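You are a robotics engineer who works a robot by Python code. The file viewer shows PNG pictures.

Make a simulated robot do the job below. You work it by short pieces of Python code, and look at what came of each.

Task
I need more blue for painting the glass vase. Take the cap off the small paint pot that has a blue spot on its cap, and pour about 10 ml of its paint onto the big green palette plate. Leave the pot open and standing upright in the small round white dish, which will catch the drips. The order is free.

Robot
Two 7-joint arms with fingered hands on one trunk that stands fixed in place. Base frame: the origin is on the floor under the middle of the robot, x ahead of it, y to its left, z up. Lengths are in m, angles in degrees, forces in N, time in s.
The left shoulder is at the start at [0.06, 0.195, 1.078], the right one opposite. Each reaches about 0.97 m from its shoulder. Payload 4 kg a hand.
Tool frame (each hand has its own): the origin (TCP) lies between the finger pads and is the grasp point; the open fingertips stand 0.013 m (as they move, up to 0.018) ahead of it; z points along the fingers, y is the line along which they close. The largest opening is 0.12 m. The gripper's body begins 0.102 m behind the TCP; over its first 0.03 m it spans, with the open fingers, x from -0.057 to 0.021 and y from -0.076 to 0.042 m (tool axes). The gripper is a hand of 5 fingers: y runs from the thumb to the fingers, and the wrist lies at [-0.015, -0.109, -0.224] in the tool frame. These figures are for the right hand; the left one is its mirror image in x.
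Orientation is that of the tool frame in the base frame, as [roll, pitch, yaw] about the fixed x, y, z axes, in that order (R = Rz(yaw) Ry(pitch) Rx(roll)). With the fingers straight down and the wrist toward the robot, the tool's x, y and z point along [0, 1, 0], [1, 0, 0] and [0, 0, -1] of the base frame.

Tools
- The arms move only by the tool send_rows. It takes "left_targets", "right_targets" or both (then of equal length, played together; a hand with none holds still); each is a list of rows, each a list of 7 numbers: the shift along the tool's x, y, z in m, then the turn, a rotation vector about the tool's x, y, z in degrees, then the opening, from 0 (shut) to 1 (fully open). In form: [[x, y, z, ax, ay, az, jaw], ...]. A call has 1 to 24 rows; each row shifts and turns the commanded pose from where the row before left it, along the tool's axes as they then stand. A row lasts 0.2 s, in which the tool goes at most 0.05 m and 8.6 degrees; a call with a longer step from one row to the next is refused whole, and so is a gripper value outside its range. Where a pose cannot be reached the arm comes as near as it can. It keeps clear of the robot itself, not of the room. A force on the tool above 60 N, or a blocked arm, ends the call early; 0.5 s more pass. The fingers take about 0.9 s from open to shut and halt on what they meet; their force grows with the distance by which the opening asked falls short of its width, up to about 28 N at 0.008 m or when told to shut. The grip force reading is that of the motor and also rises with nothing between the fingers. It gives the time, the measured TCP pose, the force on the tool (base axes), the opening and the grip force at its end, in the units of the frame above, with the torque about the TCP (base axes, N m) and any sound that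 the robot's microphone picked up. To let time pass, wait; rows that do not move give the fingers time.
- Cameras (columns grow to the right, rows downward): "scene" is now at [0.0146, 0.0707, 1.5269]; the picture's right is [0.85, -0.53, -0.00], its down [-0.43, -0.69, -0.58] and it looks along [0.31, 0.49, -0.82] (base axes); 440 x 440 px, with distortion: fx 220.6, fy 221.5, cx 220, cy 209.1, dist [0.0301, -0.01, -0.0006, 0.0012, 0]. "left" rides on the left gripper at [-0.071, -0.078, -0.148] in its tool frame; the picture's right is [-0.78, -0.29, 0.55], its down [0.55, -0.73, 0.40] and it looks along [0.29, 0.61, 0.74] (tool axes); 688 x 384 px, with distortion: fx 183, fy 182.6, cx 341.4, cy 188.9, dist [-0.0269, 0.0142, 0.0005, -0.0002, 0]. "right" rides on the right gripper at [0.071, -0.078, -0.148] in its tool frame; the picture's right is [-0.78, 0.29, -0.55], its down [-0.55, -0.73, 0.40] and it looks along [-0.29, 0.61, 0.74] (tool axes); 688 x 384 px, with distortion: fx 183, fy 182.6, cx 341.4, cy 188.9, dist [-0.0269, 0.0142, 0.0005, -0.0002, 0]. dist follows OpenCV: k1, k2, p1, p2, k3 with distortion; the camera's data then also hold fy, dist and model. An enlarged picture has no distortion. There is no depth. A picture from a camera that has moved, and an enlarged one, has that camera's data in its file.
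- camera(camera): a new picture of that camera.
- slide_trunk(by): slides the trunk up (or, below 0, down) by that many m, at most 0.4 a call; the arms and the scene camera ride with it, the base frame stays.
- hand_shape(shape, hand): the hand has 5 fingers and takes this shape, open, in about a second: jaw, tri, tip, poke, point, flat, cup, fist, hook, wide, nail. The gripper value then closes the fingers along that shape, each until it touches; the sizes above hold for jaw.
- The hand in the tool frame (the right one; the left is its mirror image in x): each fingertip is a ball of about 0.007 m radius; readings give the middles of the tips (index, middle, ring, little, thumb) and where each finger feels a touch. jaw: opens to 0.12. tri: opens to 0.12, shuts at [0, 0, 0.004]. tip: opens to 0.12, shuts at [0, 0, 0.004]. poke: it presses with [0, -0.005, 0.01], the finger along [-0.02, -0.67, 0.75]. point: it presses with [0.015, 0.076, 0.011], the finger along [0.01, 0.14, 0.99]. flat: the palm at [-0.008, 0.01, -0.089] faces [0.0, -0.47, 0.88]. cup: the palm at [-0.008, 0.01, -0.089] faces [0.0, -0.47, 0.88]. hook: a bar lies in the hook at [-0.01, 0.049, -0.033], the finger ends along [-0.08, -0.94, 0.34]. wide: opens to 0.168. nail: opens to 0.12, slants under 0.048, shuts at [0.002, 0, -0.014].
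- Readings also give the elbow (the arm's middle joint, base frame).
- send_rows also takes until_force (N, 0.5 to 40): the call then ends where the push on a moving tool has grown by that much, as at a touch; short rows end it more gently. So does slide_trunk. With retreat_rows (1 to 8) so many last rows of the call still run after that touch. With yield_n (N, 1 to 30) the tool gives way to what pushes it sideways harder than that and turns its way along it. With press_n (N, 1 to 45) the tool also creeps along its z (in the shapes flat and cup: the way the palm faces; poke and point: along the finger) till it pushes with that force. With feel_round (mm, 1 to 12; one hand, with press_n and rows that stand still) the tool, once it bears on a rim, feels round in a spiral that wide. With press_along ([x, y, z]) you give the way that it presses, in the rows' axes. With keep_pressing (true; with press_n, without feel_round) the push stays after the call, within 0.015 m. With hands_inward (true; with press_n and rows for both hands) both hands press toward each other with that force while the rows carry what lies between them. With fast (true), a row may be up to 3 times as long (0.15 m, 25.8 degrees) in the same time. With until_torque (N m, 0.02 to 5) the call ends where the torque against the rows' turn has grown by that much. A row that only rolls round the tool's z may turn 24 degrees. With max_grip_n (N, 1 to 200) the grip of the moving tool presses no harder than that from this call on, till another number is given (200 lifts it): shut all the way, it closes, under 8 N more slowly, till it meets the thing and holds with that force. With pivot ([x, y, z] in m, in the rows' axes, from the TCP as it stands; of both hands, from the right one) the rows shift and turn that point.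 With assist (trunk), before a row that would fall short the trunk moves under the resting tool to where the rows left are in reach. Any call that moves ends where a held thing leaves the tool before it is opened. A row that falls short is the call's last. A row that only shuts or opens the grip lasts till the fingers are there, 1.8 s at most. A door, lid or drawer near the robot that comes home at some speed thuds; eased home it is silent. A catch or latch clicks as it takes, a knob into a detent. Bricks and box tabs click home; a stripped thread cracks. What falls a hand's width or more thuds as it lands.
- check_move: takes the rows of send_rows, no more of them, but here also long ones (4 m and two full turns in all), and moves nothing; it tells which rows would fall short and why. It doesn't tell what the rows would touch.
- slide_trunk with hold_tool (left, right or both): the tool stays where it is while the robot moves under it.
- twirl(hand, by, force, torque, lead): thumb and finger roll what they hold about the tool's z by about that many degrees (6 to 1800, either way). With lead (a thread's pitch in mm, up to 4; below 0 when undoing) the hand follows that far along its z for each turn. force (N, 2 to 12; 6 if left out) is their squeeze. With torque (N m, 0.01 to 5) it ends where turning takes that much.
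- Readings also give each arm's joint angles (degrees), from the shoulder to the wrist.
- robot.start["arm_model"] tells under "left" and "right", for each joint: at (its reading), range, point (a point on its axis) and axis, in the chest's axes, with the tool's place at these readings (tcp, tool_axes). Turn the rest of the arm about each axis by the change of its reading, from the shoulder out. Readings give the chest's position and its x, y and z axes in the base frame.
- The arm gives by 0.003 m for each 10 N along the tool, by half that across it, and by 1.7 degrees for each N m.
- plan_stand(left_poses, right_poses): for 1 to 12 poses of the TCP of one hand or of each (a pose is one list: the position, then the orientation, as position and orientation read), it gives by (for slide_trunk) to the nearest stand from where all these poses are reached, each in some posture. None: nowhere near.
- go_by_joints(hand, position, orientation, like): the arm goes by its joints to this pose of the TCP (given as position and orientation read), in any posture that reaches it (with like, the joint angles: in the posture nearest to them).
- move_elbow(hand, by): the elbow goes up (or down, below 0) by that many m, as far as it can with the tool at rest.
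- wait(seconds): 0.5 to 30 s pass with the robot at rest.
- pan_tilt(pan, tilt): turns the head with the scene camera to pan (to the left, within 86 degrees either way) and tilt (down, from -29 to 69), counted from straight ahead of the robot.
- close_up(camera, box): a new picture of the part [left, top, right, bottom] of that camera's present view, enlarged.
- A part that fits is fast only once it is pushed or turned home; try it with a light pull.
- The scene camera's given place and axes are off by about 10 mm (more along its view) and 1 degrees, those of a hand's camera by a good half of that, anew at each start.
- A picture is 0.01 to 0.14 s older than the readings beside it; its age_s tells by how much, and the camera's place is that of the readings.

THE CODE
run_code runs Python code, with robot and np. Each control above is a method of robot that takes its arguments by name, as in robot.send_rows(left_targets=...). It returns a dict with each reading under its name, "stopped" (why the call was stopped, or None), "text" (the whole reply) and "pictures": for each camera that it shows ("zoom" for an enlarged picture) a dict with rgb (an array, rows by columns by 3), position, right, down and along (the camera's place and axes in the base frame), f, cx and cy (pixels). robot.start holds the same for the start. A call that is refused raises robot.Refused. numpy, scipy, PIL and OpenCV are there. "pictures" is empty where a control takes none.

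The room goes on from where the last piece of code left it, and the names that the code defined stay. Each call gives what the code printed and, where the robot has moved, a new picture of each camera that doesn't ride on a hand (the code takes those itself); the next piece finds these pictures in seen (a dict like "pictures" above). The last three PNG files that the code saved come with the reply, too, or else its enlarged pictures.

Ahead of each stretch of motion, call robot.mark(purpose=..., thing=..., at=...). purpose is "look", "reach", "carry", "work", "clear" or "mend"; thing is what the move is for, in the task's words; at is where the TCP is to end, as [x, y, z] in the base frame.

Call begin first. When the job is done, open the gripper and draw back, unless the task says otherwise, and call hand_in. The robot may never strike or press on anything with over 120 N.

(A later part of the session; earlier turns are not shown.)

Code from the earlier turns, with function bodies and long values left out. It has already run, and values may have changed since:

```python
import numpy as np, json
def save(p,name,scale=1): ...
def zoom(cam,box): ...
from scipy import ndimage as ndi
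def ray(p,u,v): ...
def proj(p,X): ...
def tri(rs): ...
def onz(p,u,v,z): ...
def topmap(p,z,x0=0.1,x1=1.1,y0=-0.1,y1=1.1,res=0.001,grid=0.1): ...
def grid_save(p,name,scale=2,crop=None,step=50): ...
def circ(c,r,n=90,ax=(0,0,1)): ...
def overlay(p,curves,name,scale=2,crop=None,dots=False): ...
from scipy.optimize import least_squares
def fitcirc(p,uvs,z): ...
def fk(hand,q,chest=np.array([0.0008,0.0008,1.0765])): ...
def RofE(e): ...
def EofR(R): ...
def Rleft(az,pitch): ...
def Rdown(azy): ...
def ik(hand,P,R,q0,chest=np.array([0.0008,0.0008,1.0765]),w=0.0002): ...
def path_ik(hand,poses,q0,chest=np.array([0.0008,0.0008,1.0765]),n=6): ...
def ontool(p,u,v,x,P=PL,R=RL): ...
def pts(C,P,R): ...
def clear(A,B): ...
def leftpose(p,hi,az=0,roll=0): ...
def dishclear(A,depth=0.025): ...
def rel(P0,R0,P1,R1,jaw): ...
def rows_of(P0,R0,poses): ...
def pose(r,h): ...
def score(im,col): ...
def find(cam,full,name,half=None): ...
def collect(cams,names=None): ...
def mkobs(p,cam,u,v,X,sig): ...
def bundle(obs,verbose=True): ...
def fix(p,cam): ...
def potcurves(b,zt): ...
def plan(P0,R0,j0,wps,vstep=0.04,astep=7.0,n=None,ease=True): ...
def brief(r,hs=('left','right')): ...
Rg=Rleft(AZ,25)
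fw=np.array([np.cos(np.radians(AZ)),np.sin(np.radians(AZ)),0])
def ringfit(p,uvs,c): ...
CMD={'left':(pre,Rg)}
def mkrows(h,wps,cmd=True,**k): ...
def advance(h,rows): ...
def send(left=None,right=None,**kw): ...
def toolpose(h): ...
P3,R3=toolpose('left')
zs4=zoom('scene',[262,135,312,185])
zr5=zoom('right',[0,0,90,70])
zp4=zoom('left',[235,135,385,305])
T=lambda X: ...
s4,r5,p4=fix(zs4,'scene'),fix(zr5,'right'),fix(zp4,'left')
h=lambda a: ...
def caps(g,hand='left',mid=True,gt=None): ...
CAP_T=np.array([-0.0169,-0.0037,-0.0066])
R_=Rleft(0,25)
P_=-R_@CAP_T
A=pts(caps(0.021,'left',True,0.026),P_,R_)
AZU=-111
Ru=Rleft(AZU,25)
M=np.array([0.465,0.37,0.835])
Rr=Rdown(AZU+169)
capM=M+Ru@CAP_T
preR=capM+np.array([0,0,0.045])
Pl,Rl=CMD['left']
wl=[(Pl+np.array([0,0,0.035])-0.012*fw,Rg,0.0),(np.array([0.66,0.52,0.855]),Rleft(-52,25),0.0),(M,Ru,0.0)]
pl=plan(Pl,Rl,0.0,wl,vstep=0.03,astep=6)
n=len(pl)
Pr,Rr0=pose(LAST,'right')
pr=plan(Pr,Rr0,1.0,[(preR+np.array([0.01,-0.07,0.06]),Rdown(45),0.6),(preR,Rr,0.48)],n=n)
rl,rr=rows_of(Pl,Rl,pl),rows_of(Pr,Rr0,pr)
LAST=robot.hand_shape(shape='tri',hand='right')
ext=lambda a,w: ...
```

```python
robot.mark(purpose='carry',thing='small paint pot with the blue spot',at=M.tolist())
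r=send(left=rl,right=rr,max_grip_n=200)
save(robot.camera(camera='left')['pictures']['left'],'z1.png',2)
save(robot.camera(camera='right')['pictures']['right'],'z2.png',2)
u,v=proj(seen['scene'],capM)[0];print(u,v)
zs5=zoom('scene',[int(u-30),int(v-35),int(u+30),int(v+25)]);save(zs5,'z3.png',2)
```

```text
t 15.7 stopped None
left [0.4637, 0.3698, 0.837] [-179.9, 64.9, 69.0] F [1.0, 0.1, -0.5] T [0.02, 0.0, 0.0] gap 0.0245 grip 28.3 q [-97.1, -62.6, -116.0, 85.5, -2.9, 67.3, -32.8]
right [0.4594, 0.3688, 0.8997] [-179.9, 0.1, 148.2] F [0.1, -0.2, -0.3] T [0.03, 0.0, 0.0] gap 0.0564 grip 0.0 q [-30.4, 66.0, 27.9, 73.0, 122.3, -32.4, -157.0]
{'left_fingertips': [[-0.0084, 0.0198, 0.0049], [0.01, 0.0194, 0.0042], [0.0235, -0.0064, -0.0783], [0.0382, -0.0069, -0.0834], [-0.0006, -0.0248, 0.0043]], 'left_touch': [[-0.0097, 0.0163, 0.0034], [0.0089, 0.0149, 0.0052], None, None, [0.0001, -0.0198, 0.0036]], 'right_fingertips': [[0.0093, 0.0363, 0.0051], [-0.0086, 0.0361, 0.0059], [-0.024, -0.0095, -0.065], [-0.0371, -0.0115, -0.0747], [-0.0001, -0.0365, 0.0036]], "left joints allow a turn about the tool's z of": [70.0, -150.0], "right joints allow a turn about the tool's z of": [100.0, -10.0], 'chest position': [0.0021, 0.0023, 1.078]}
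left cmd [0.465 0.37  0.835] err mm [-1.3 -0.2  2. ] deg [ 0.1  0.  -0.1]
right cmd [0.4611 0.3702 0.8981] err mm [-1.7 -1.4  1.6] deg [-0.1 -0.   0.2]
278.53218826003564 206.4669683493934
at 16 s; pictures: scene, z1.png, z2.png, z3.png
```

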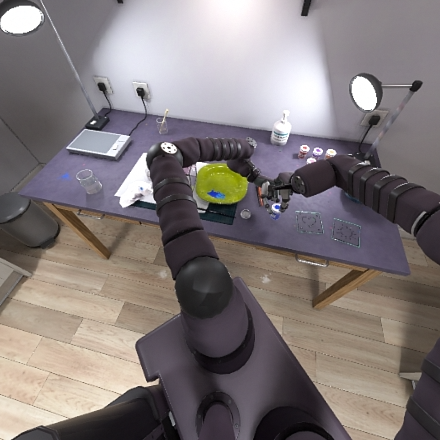

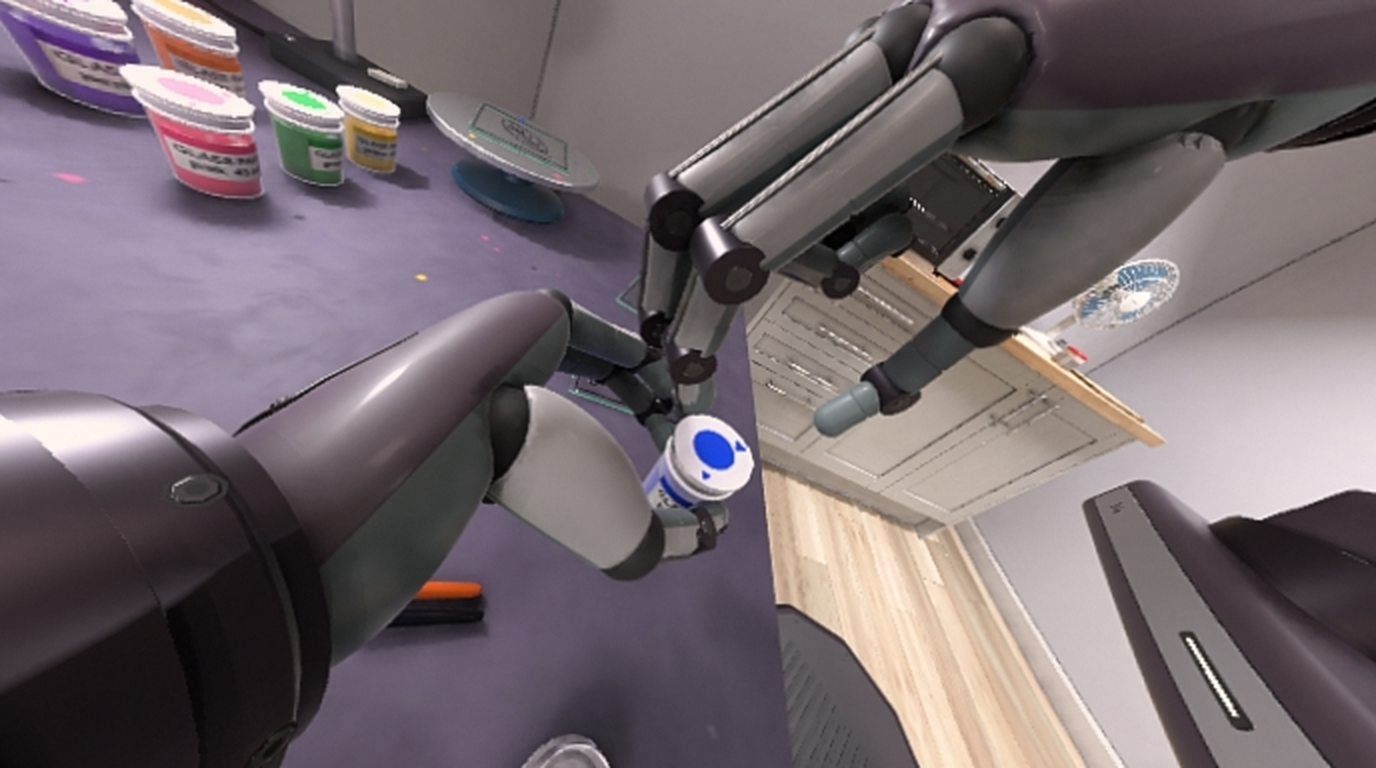

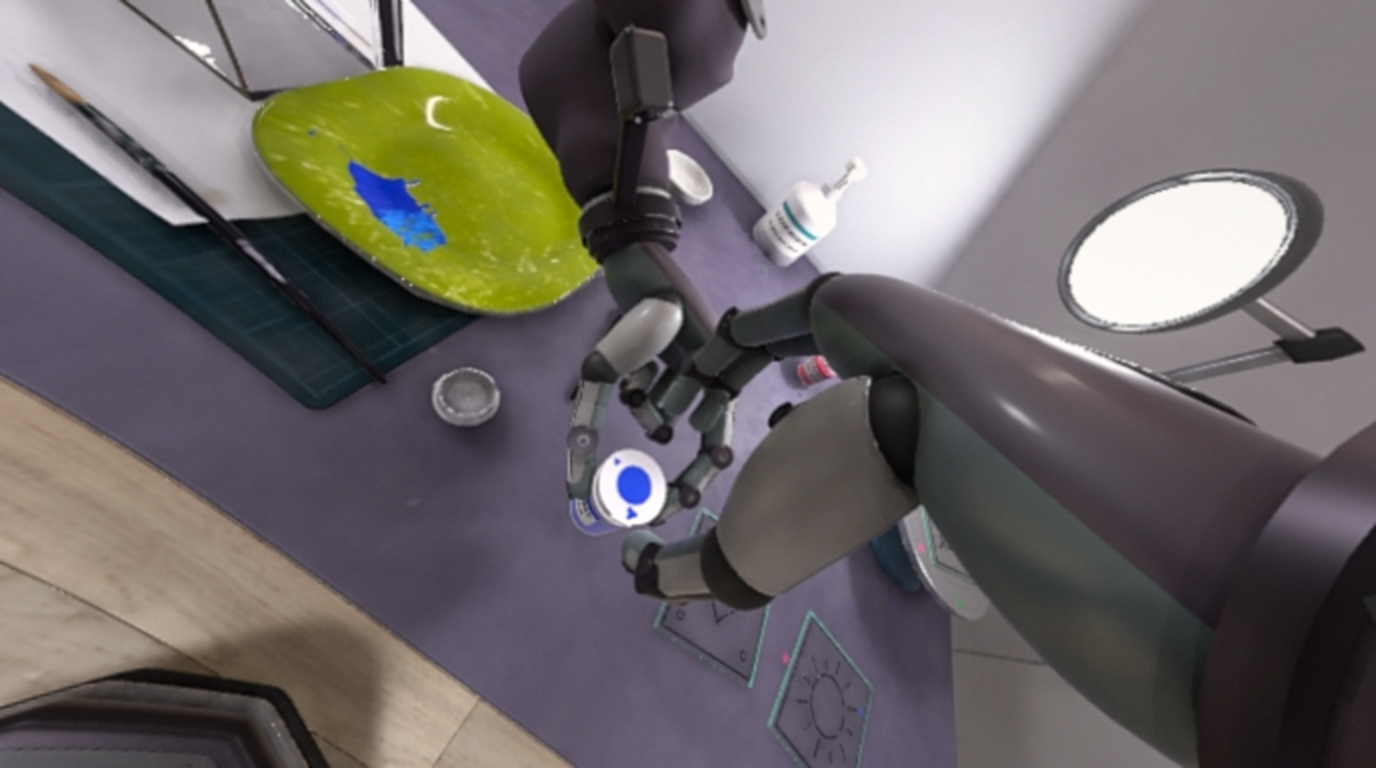

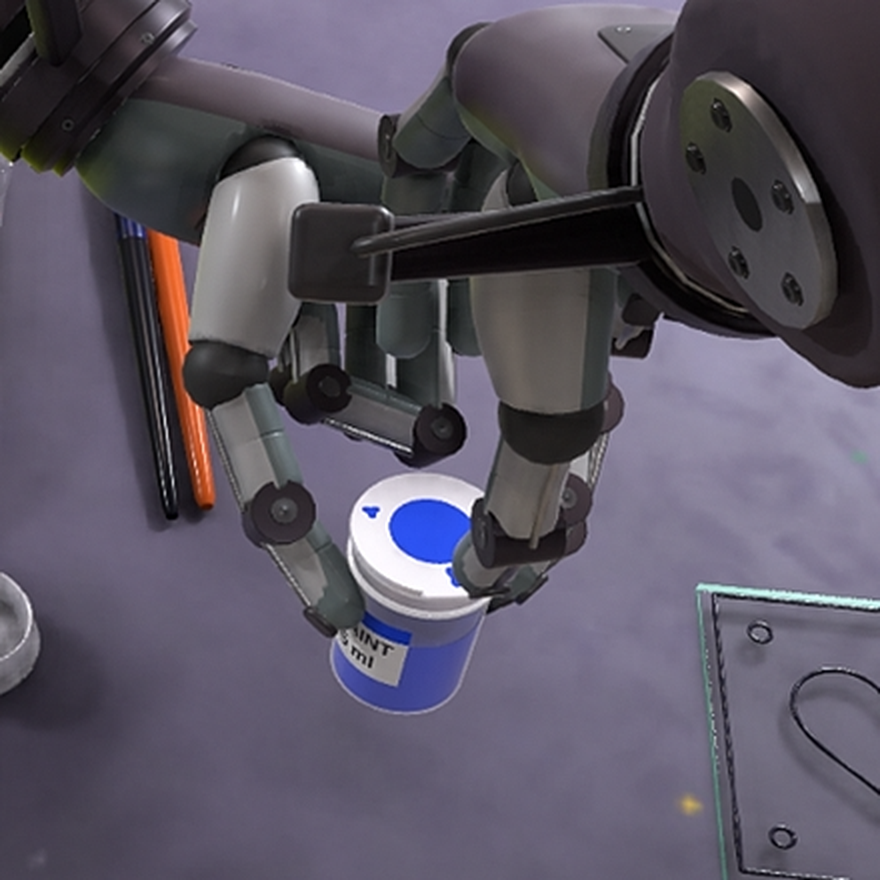

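```python
zl6=zoom('left',[315,165,435,280]);zr6=zoom('right',[275,185,375,305])
save(zl6,'z1.png',2);save(zr6,'z2.png',2)
def spot(z,X,col='blue',th=60):
    s=ndi.gaussian_filter(score(z['rgb'],col),0.7);u0,v0=proj(z,X)[0]
    lab,_=ndi.label(s>th);yy,xx=np.mgrid[:s.shape[0],:s.shape[1]]
    seed=np.unravel_index(np.where(s>th,-np.hypot(xx-u0,yy-v0),-9e9).argmax(),s.shape)
    v,u=ndi.center_of_mass(lab==lab[seed]);return u,v
l6,r6=fix(zl6,'left'),fix(zr6,'right')
PLn,RLn=toolpose('left');PRn,RRn=toolpose('right');cap0=PLn+RLn@CAP_T
a,c=spot(l6,cap0),spot(r6,cap0);print(a,c)
X,e=tri([ray(l6,*a),ray(r6,*c)]);print(X,e,cap0,'in left',RLn.T@(X-PLn),'in right',RRn.T@(X-PRn));print(PLn,PRn)
ftR=np.array(r['right_fingertips']);ftL=np.array(r['left_fingertips'])
cur=[(PRn+RRn@ftR[i])[None] for i in (0,1,4)]+[(PLn+RLn@ftL[4])[None],circ(X,0.0203),circ(X-[0,0,0.0525],0.0177),circ(X-[0,0,0.009],0.0198)]
overlay(l6,cur,'z1.png');overlay(r6,cur,'z2.png');overlay(fix(zs5,'scene'),cur,'z3.png');
```

```text
(np.float64(283.1618208516887), np.float64(198.01556534508077)) (np.float64(318.9554526015681), np.float64(182.16607270135424))
[0.4619 0.3701 0.8538] [np.float64(0.0008712114522748199), np.float64(0.0008712114522748253)] [0.461  0.3683 0.8541] in left [-0.0158 -0.0035 -0.0083] in right [-0.0031  0.0017  0.0464]
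[0.4649 0.3681 0.836 ] [0.4584 0.3703 0.9002]
at 16 s; pictures: z1.png, z2.png, z3.png
```

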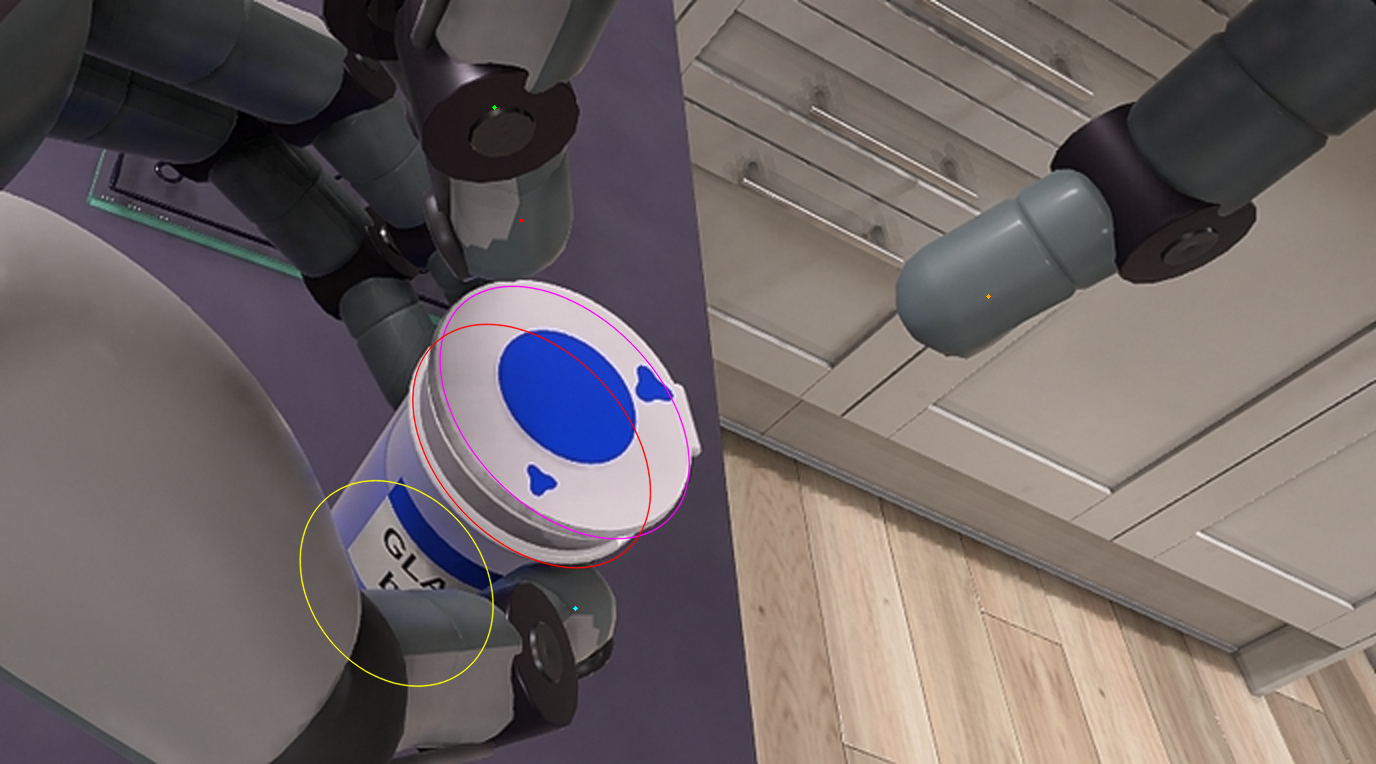

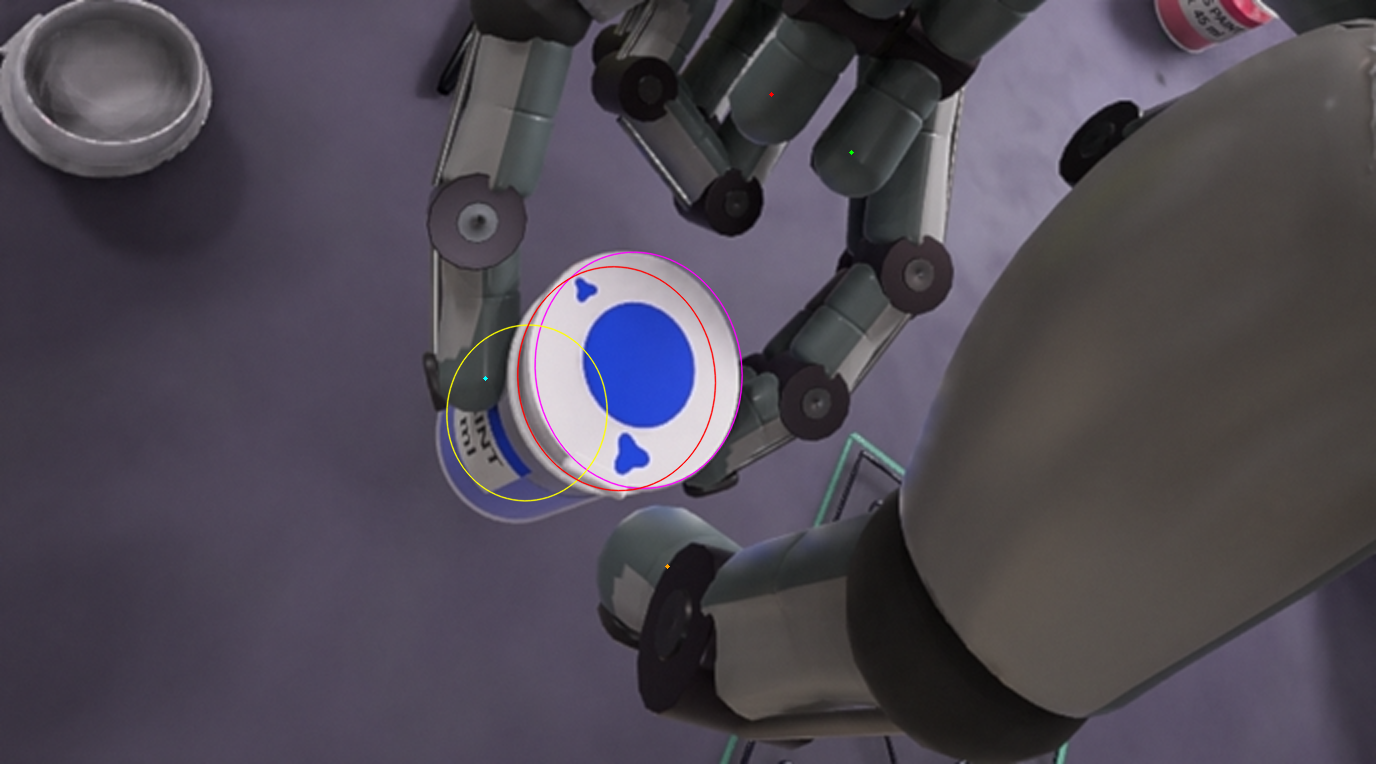

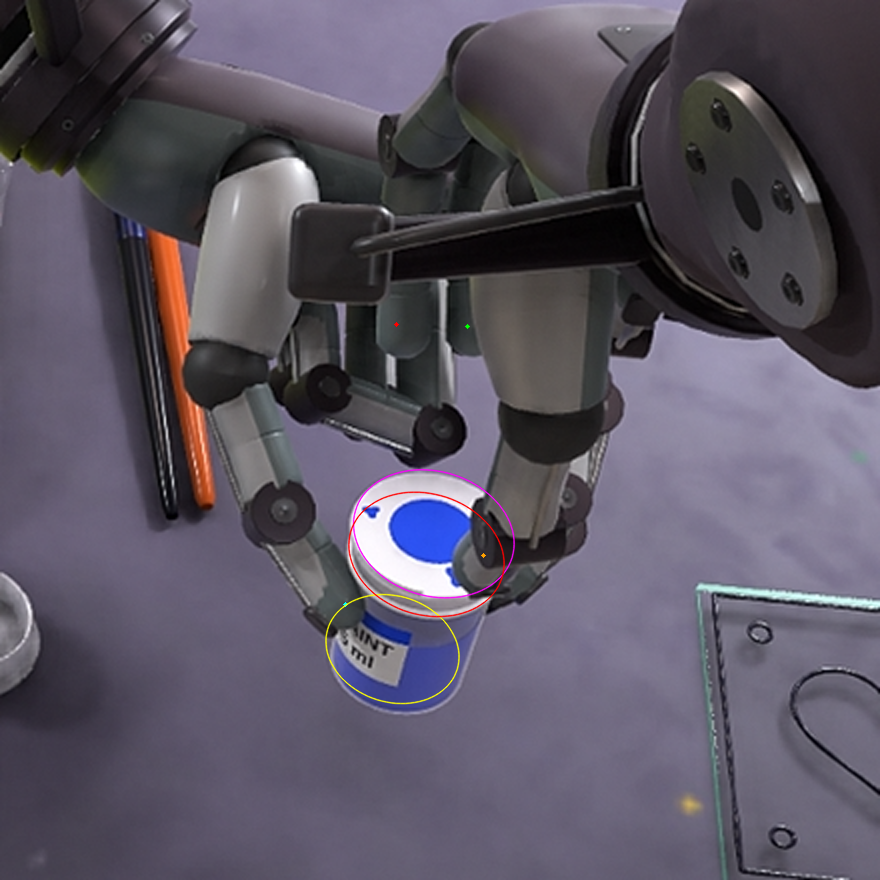

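```python
from scipy.spatial import cKDTree
def fitpot(data,X0,ax0=(0,0,1),shift=True):
    # data: (picture, pts, depth below top, radius); each camera gets a small free image shift
    keys=list({id(d[0]):0 for d in data})
    ax0=np.array(ax0,float);e1=np.cross(ax0,[0,1,0.01]);e1/=np.linalg.norm(e1);e2=np.cross(ax0,e1)
    def un(q): ax=ax0+q[3]*e1+q[4]*e2;return q[:3],ax/np.linalg.norm(ax)
    def f(q):
        X,ax=un(q);res=[]
        for p,uv,dz,rad in data:
            k=keys.index(id(p));sc=p['f']/((X-p['position'])@p['along'])
            c=X-ax*dz;cur=proj(p,circ(c,rad,720,ax))+q[5+2*k:7+2*k]*sc
            d,i=cKDTree(cur).query(uv);t=cur[np.minimum(i+1,719)]-cur[np.maximum(i-1,0)];t/=np.linalg.norm(t,axis=1)[:,None]
            w=uv-cur[i];res+=list((w[:,0]*t[:,1]-w[:,1]*t[:,0])/sc/0.0003)
        return np.r_[res,q[5:]/0.001]
    s=least_squares(f,np.r_[X0,0,0,np.zeros(2*len(keys))],x_scale=np.r_[[0.001]*3,0.02,0.02,[0.001]*(2*len(keys))],diff_step=None)
    return (*un(s.x),np.sqrt((s.fun**2).mean()),s.x[5:])
s5=fix(zs5,'scene');A2=lambda x:np.array(x,float)/2
data=[(l6,A2([(440,360),(447,320),(475,290),(520,281),(580,298),(640,345),(680,510),(640,532),(590,528),(530,497),(475,440),(448,395)]),0,0.0203),
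(r6,A2([(531,360),(545,300),(580,263),(630,252),(690,275),(730,325),(743,380),(725,445),(690,478)]),0,0.0203),
(r6,A2([(437,435),(445,475),(470,507),(515,523),(550,515)]),0.0525,0.0178),
(s5,A2([(331,660),(345,692),(375,709),(410,714),(445,704),(465,682)]),0.0525,0.0178),
(s5,A2([(350,520),(365,492),(395,477),(425,474),(460,481),(365,562),(395,585)]),0,0.0203)]
Xc,axc,rms,sh=fitpot(data,X);print(Xc,axc,rms,sh,np.degrees(np.arccos(axc[2])))
CAP_T=RLn.T@(Xc-PLn);AX_T=RLn.T@axc;print(CAP_T,AX_T,np.degrees(np.arctan2(-AX_T[2],-AX_T[0])))
cur=[circ(Xc,0.0203,ax=axc),circ(Xc-axc*0.0525,0.0178,ax=axc),circ(Xc-axc*0.009,0.0198,ax=axc)]
overlay(l6,cur,'z1.png');overlay(r6,cur,'z2.png');
```

```text
[0.4604 0.3679 0.8576] [0.0183 0.0682 0.9975] 1.2257993589402039 [-0.0034  0.0007 -0.0009 -0.0014 -0.0012  0.0007] 4.047152041506281
[-0.0204 -0.0042 -0.0076] [-0.873  -0.0085 -0.4878] 29.194337250758622
at 16 s; pictures: z1.png, z2.png
```

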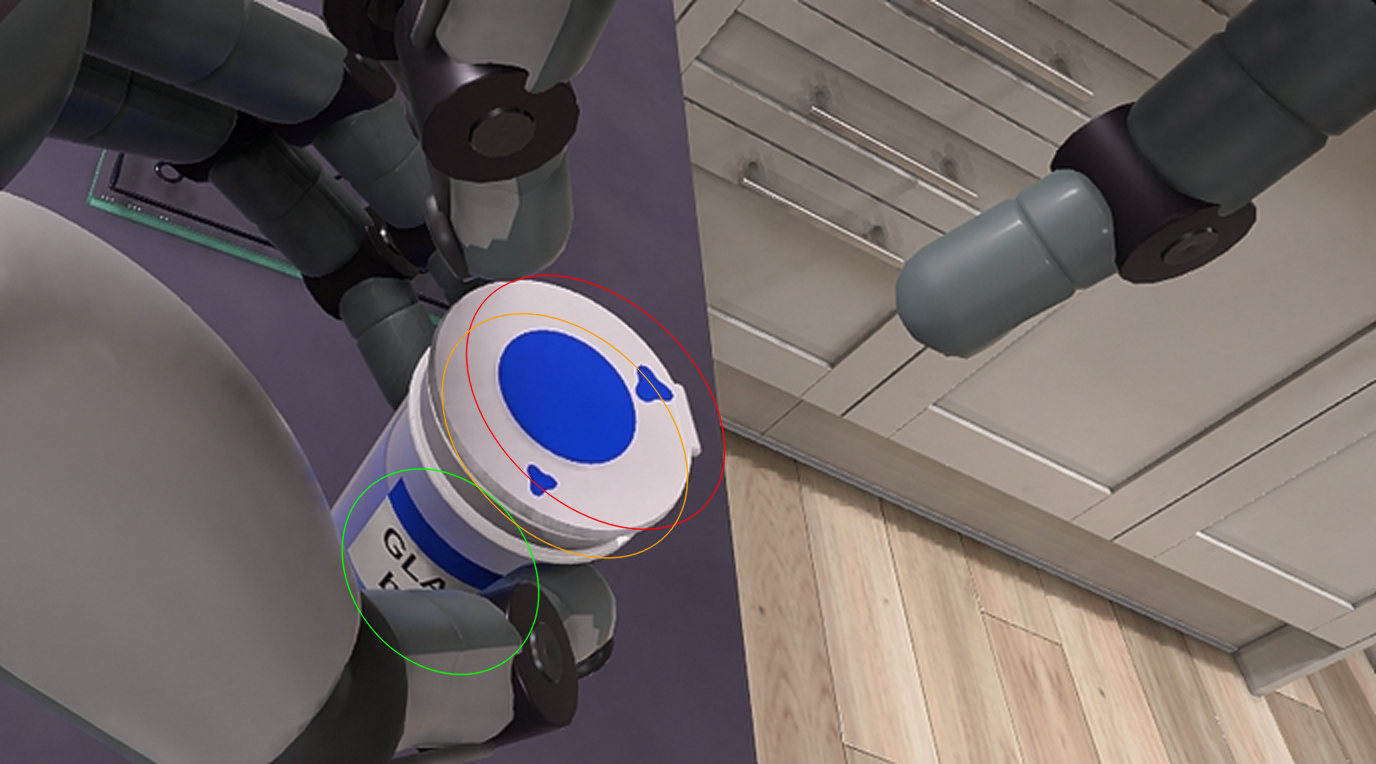

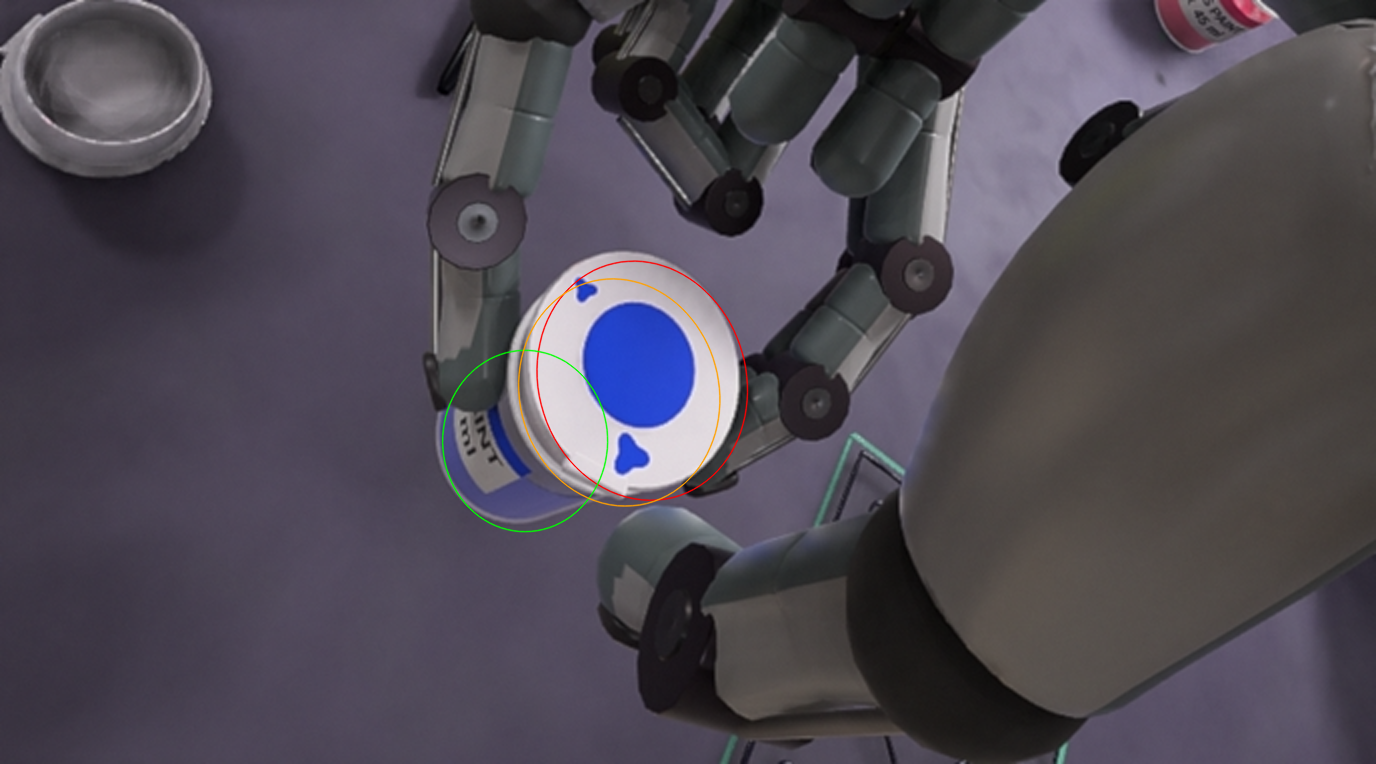

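```python
CAP_T=np.array([-0.0163,-0.0036,-0.008])
d=np.array([-0.0028,0.0022,0.0440])
tgt=CMD['right'][0]+Rr@d
robot.mark(purpose='reach',thing='cap of the blue paint pot',at=tgt.tolist())
rows=[[d[0]*0.5,d[1]*0.5,0.011,0,0,0,0.45],[d[0]*0.5,d[1]*0.5,0.013,0,0,0,0.44],[0,0,0.012,0,0,0,0.44],[0,0,0.008,0,0,0,0.44]]
r=send(right=[[float(x) for x in w] for w in rows],until_force=3)
zl7=zoom('left',[315,175,415,280]);zr7=zoom('right',[285,175,375,300]);zs7=zoom('scene',[256,188,296,228])
l7,r7,s7=fix(zl7,'left'),fix(zr7,'right'),fix(zs7,'scene')
PLn,RLn=toolpose('left');PRn,RRn=toolpose('right');cap0=PLn+RLn@CAP_T
X,e=tri([ray(l7,*spot(l7,cap0)),ray(r7,*spot(r7,cap0))]);print(X,e,'in left',RLn.T@(X-PLn),'in right',RRn.T@(X-PRn),RRn.T@(cap0-PRn))
save(zl7,'z1.png',2);save(zr7,'z2.png',2);save(zs7,'z3.png',2)
```

```text
t 18.0 stopped None
right [0.4639, 0.3688, 0.8534] [-179.9, 0.1, 148.2] F [-0.5, -0.3, 0.3] T [0.0, -0.06, 0.02] gap 0.0528 grip 0.1 q [-30.2, 69.7, 26.0, 72.5, 119.3, -28.9, -154.9]
{'left_touch': [[-0.0076, 0.0166, 0.003], [0.0095, 0.0153, 0.0051], None, None, [0.0011, -0.0198, 0.0034]], 'right_fingertips': [[0.0091, 0.0325, 0.0048], [-0.0092, 0.0325, 0.0046], [-0.0245, -0.0097, -0.0659], [-0.037, -0.011, -0.073], [0.0003, -0.0337, 0.0047]], "right joints allow a turn about the tool's z of": [100.0, -10.0], 'chest position': [0.0021, 0.0024, 1.078]}
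right cmd [0.4647 0.3706 0.8541] err mm [-0.8 -1.8 -0.7] deg [-0.1 -0.   0.2]
[0.4617 0.3713 0.8533] [np.float64(0.000705168145995477), np.float64(0.0007051681459955139)] in left [-0.0149 -0.0041 -0.009 ] in right [0.0019 0.     0.0018] [ 0.0011 -0.0013  0.0009]
at 18 s; pictures: scene, z1.png, z2.png, z3.png
```

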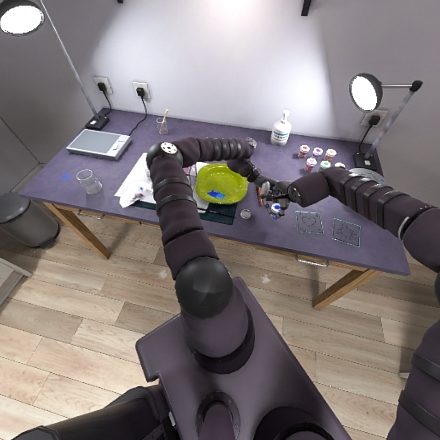

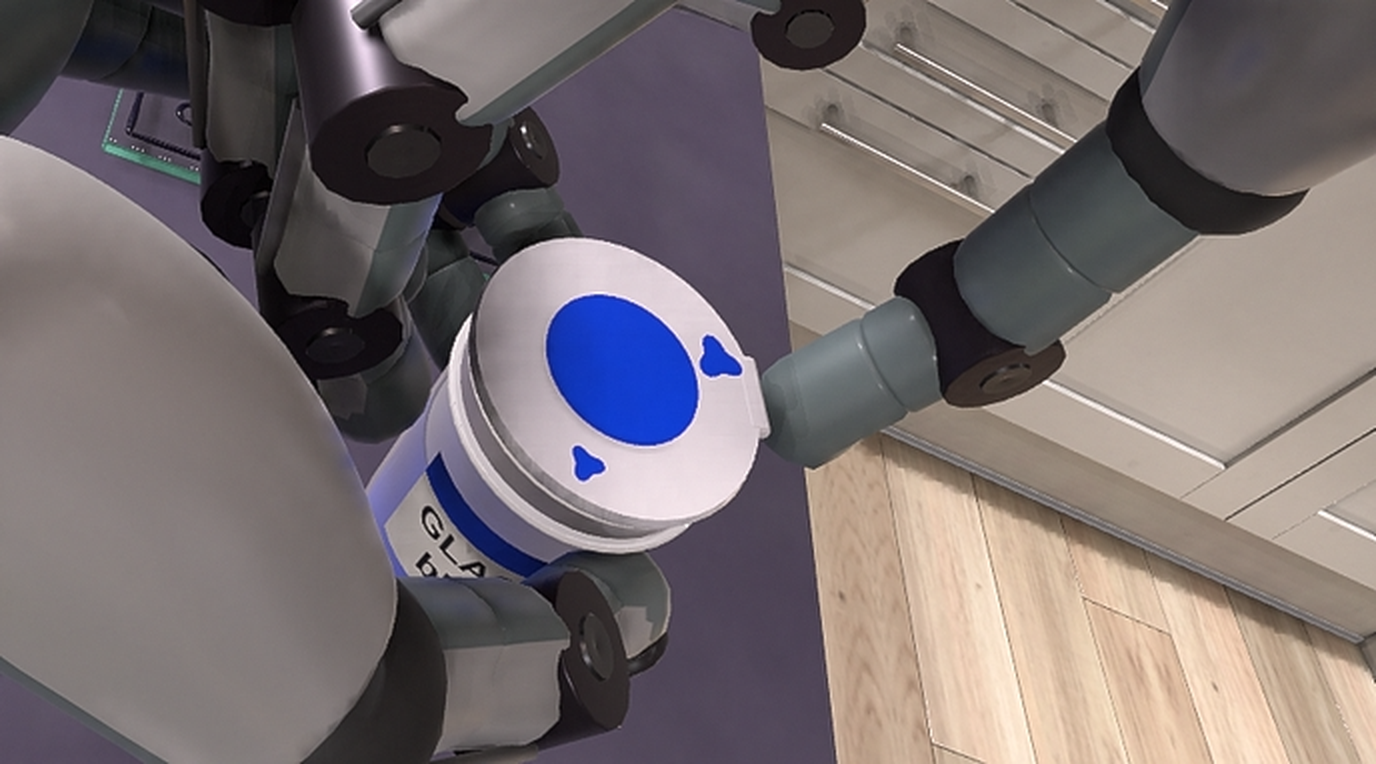

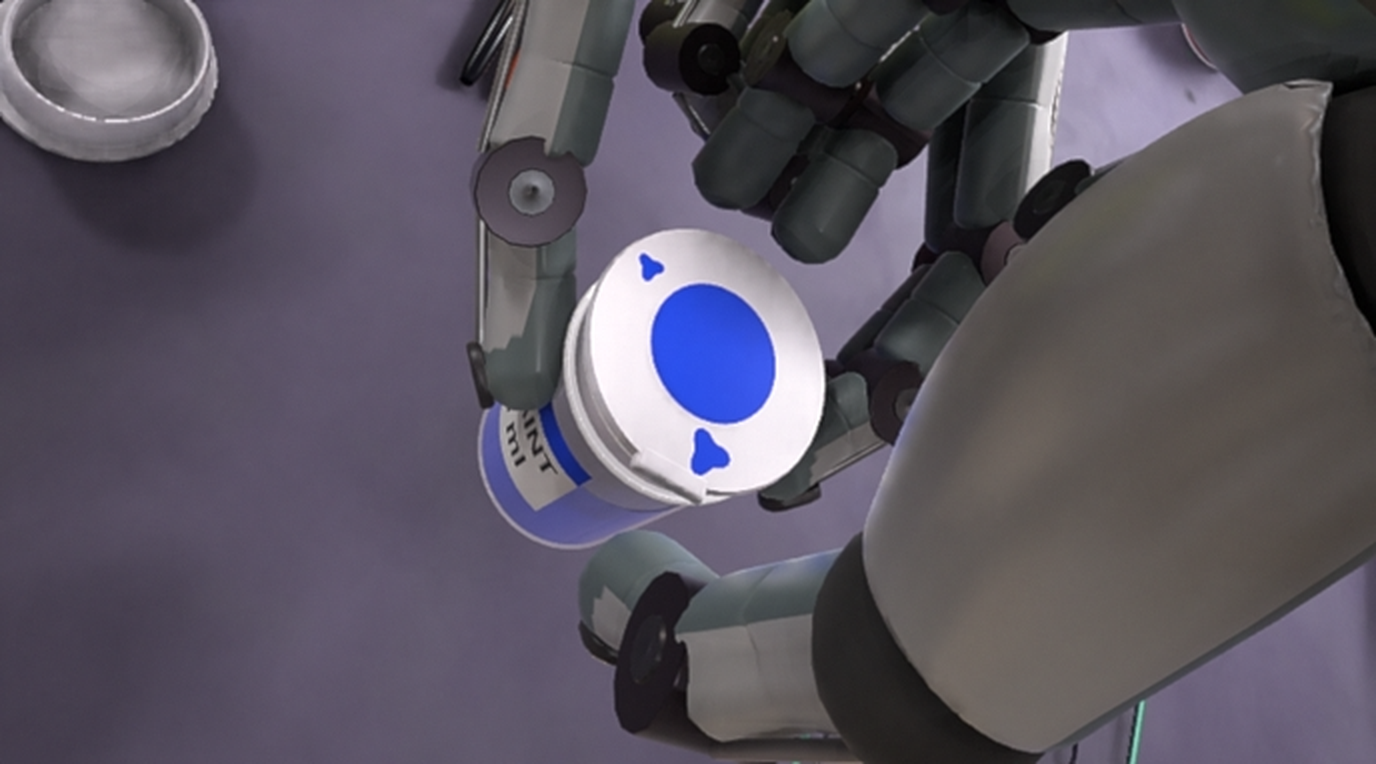

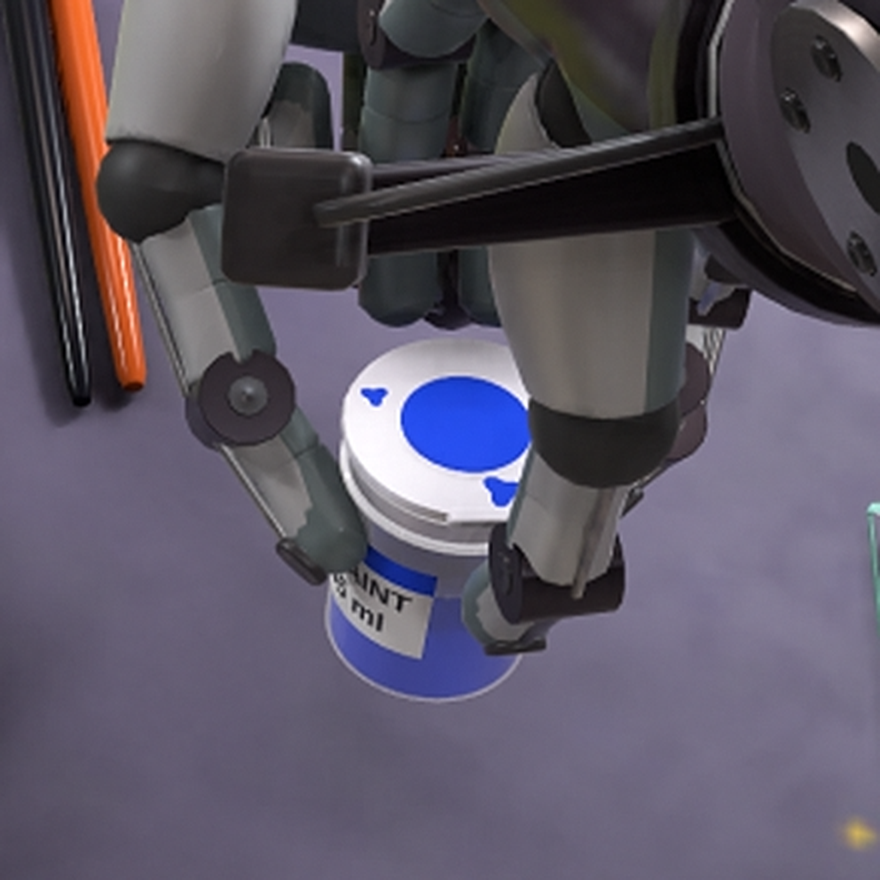

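```python
for k,(a,c,s_) in {'index':((372,392),(730,172),(392,295)),'thumb':((808,412),(628,580),(503,607))}.items():
    Y,e=tri([ray(l7,*h(a)),ray(r7,*h(c))]);print(k,RRn.T@(Y-X),e)
Y,e=tri([ray(l7,*h((758,398))),ray(r7,*h((667,475)))]);print('tab',RRn.T@(Y-X),e)
```

```text
index [0.0065 0.0329 0.0047] [np.float64(0.00023214683992949114), np.float64(0.0002321468399295626)]
thumb [-0.0013 -0.0335  0.003 ] [np.float64(0.0012522207565493853), np.float64(0.001252220756549327)]
tab [ 0.0012 -0.0203 -0.0017] [np.float64(0.0006408279868847793), np.float64(0.0006408279868845858)]
at 18 s; pictures: none, as the robot has not moved
```

```python
robot.mark(purpose='reach',thing='cap of the blue paint pot',at=(CMD['right'][0]+[0,0,0.0015]).tolist())
r=send(right=[[0.0012,-0.0005,-0.0015,0,0,0,0.39],[0,0,0,0,0,0,0.0]],max_grip_n=7)
brief(r,['left'])
zl8=zoom('left',[315,175,415,280]);zr8=zoom('right',[285,175,375,300])
save(zl8,'z1.png',2);save(zr8,'z2.png',2)
```

```text
t 19.6 stopped None
right [0.4639, 0.3684, 0.8563] [180.0, 0.1, 148.2] F [1.2, 1.9, 0.5] T [0.05, -0.01, 0.03] gap 0.0361 grip 4.9 q [-30.3, 69.5, 26.0, 72.8, 119.2, -28.8, -154.5]
{'left_touch': [[-0.0085, 0.0156, 0.003], [0.0083, 0.0152, 0.0046], None, None, [0.0001, -0.0207, 0.0031]], 'right_fingertips': [[0.009, 0.0241, 0.0049], [-0.0091, 0.0237, 0.0044], [-0.0239, -0.0098, -0.0702], [-0.0373, -0.0112, -0.0772], [-0.0001, -0.0285, 0.0042]], 'right_touch': [[0.0083, 0.019, 0.0039], [-0.006, 0.0183, 0.0047], None, None, [0.0001, -0.0226, 0.001]], "right joints allow a turn about the tool's z of": [100.0, -10.0], 'chest position': [0.0021, 0.0024, 1.078]}
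right cmd [0.4634 0.3708 0.8556] err mm [ 0.5 -2.4  0.7] deg [-0.1 -0.1  0.2]
t 19.6 stopped None
left [0.4631, 0.3681, 0.8372] [-179.9, 65.0, 69.0] F [-1.0, -1.1, -0.4] T [0.0, 0.0, -0.02] gap 0.0242 grip 28.1 q [-97.1, -62.5, -116.0, 85.6, -2.9, 67.2, -32.9]
{'left_fingertips': [[-0.0085, 0.0182, 0.0044], [0.0082, 0.0195, 0.0048], [0.0235, -0.0064, -0.0783], [0.0382, -0.0069, -0.0834], [0.0002, -0.0251, 0.0044]], 'left_touch': [[-0.0085, 0.0156, 0.003], [0.0083, 0.0152, 0.0046], None, None, [0.0001, -0.0207, 0.0031]], 'right_touch': [[0.0083, 0.019, 0.0039], [-0.006, 0.0183, 0.0047], None, None, [0.0001, -0.0226, 0.001]], "right joints allow a turn about the tool's z of": [100.0, -10.0], 'chest position': [0.0021, 0.0024, 1.078]}
at 20 s; pictures: scene, z1.png, z2.png
```

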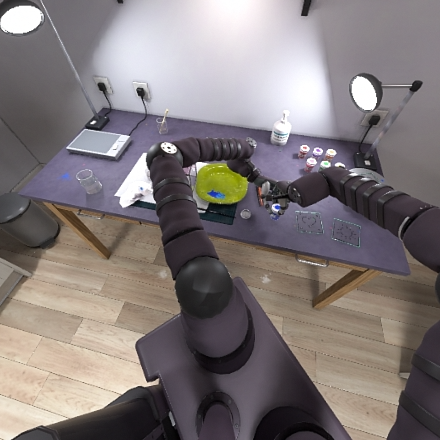

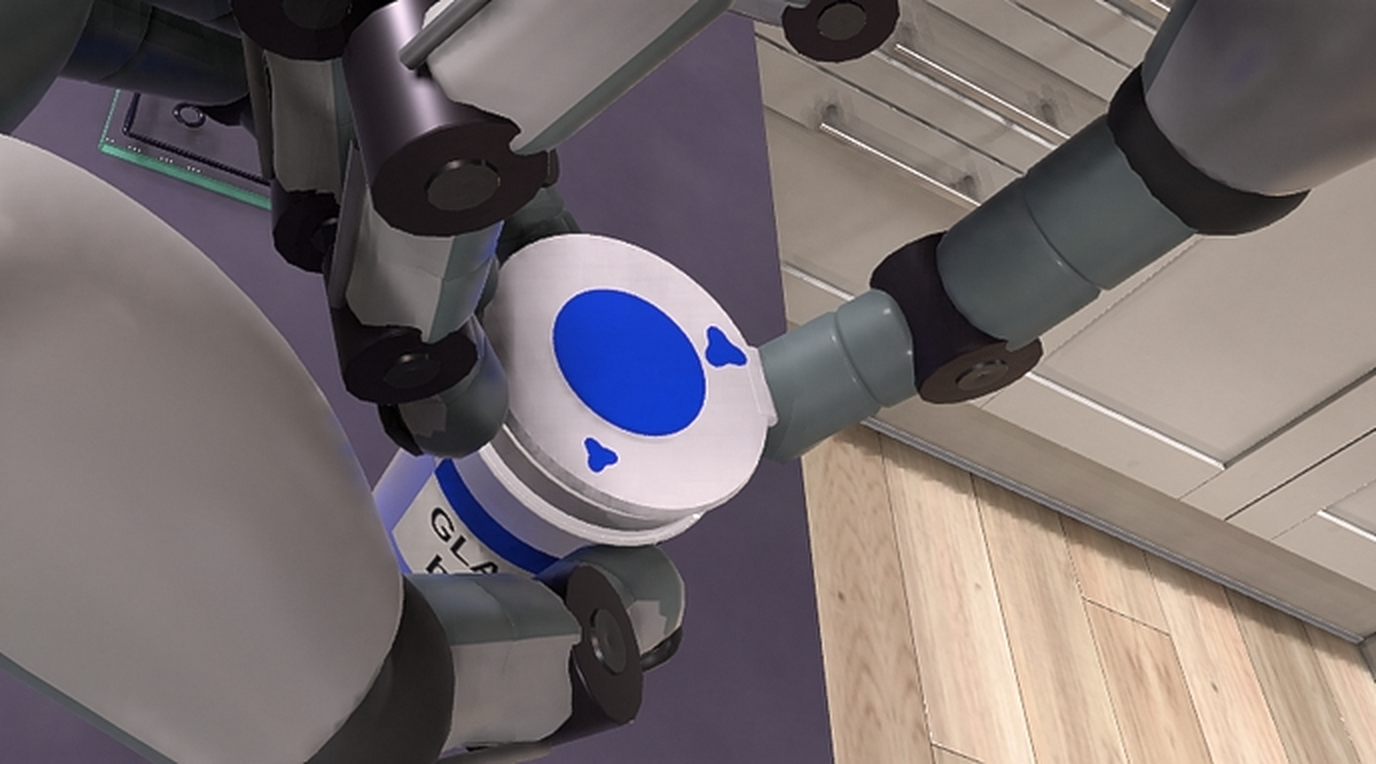

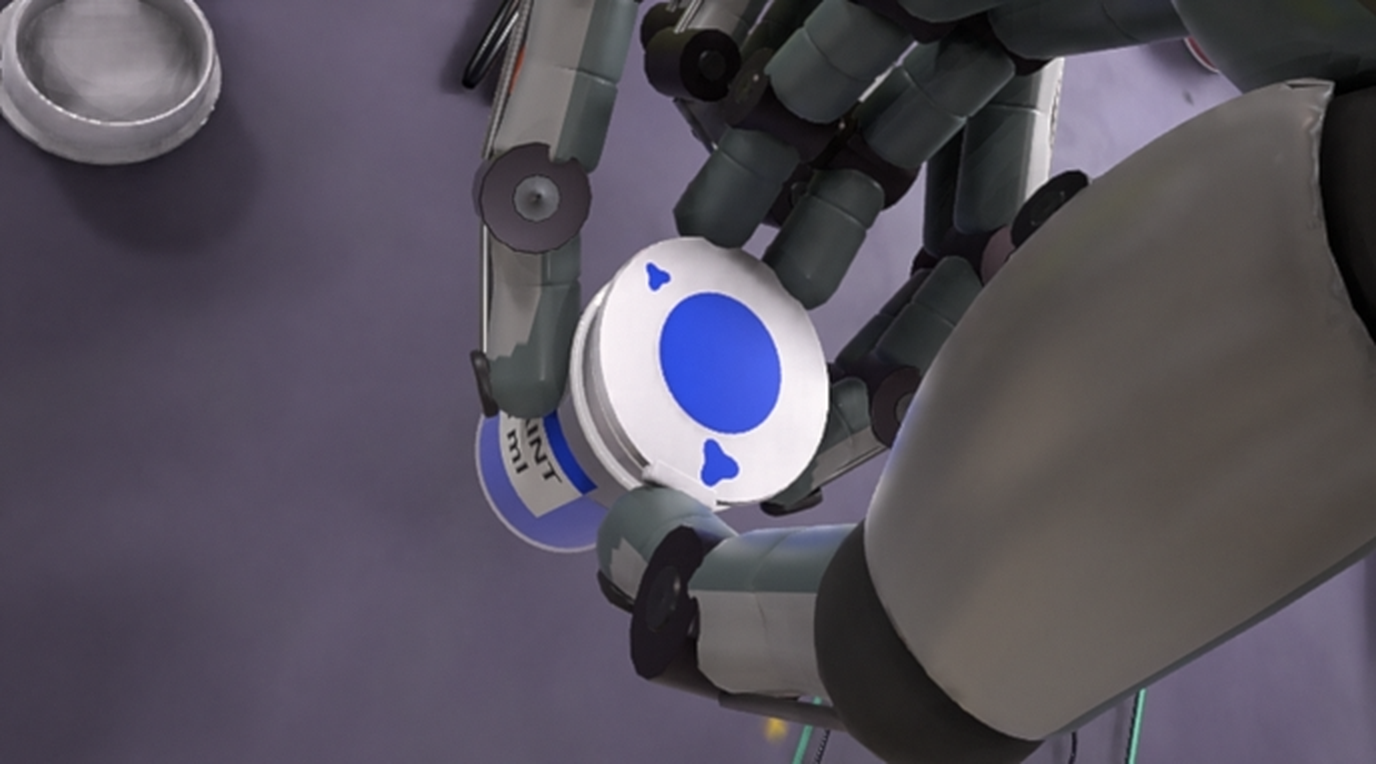

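```python
robot.mark(purpose='work',thing='cap of the blue paint pot',at=(CMD['right'][0]+[0,0,0.01]).tolist())
rows=[[0,0.001,0,0,0,0,0]]+[[0,0.0001,-0.0015,0,0,0,0]]*6
r=send(right=rows,max_grip_n=20,until_force=20)
brief(r,['left'])
zl9=zoom('left',[315,175,415,280]);zr9=zoom('right',[285,175,375,300])
save(zl9,'z1.png',2);save(zr9,'z2.png',2)
```

```text
t 21.4 stopped None
right [0.4625, 0.3697, 0.8619] [180.0, 0.1, 148.1] F [2.0, -1.4, -7.0] T [0.09, -0.06, 0.08] gap 0.026 grip 19.8 q [-30.2, 69.2, 26.6, 72.6, 119.4, -29.5, -154.9]
{'left_touch': [[-0.0086, 0.0148, 0.0034], [0.0086, 0.0137, 0.0048], None, None, [-0.001, -0.0205, 0.0041]], 'right_fingertips': [[0.0091, 0.0181, 0.0047], [-0.009, 0.0206, 0.0054], [-0.024, -0.0061, -0.0782], [-0.0377, -0.0072, -0.0838], [-0.0016, -0.0228, 0.005]], 'right_touch': [[0.0059, 0.019, 0.0127], [-0.0062, 0.0179, 0.0117], None, None, [-0.0002, -0.0196, 0.0042]], "right joints allow a turn about the tool's z of": [100.0, -10.0], 'chest position': [0.0021, 0.0023, 1.078], 'heard': 'pop'}
right cmd [0.4642 0.3722 0.8646] err mm [-1.7 -2.5 -2.7] deg [-0.1 -0.1  0.1]
t 21.4 stopped None
left [0.4658, 0.3686, 0.8385] [179.8, 65.3, 68.7] F [-2.1, 0.6, 7.0] T [-0.06, 0.0, -0.03] gap 0.0235 grip 27.7 q [-97.1, -62.5, -115.9, 85.4, -2.7, 67.6, -32.7]
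{'left_fingertips': [[-0.0086, 0.0191, 0.0041], [0.0104, 0.0188, 0.0039], [0.0235, -0.0064, -0.0783], [0.0382, -0.0069, -0.0834], [-0.0018, -0.0247, 0.0037]], 'left_touch': [[-0.0086, 0.0148, 0.0034], [0.0086, 0.0137, 0.0048], None, None, [-0.001, -0.0205, 0.0041]], 'right_touch': [[0.0059, 0.019, 0.0127], [-0.0062, 0.0179, 0.0117], None, None, [-0.0002, -0.0196, 0.0042]], "right joints allow a turn about the tool's z of": [100.0, -10.0], 'chest position': [0.0021, 0.0023, 1.078], 'heard': 'pop'}
at 21 s; pictures: scene, z1.png, z2.png
```

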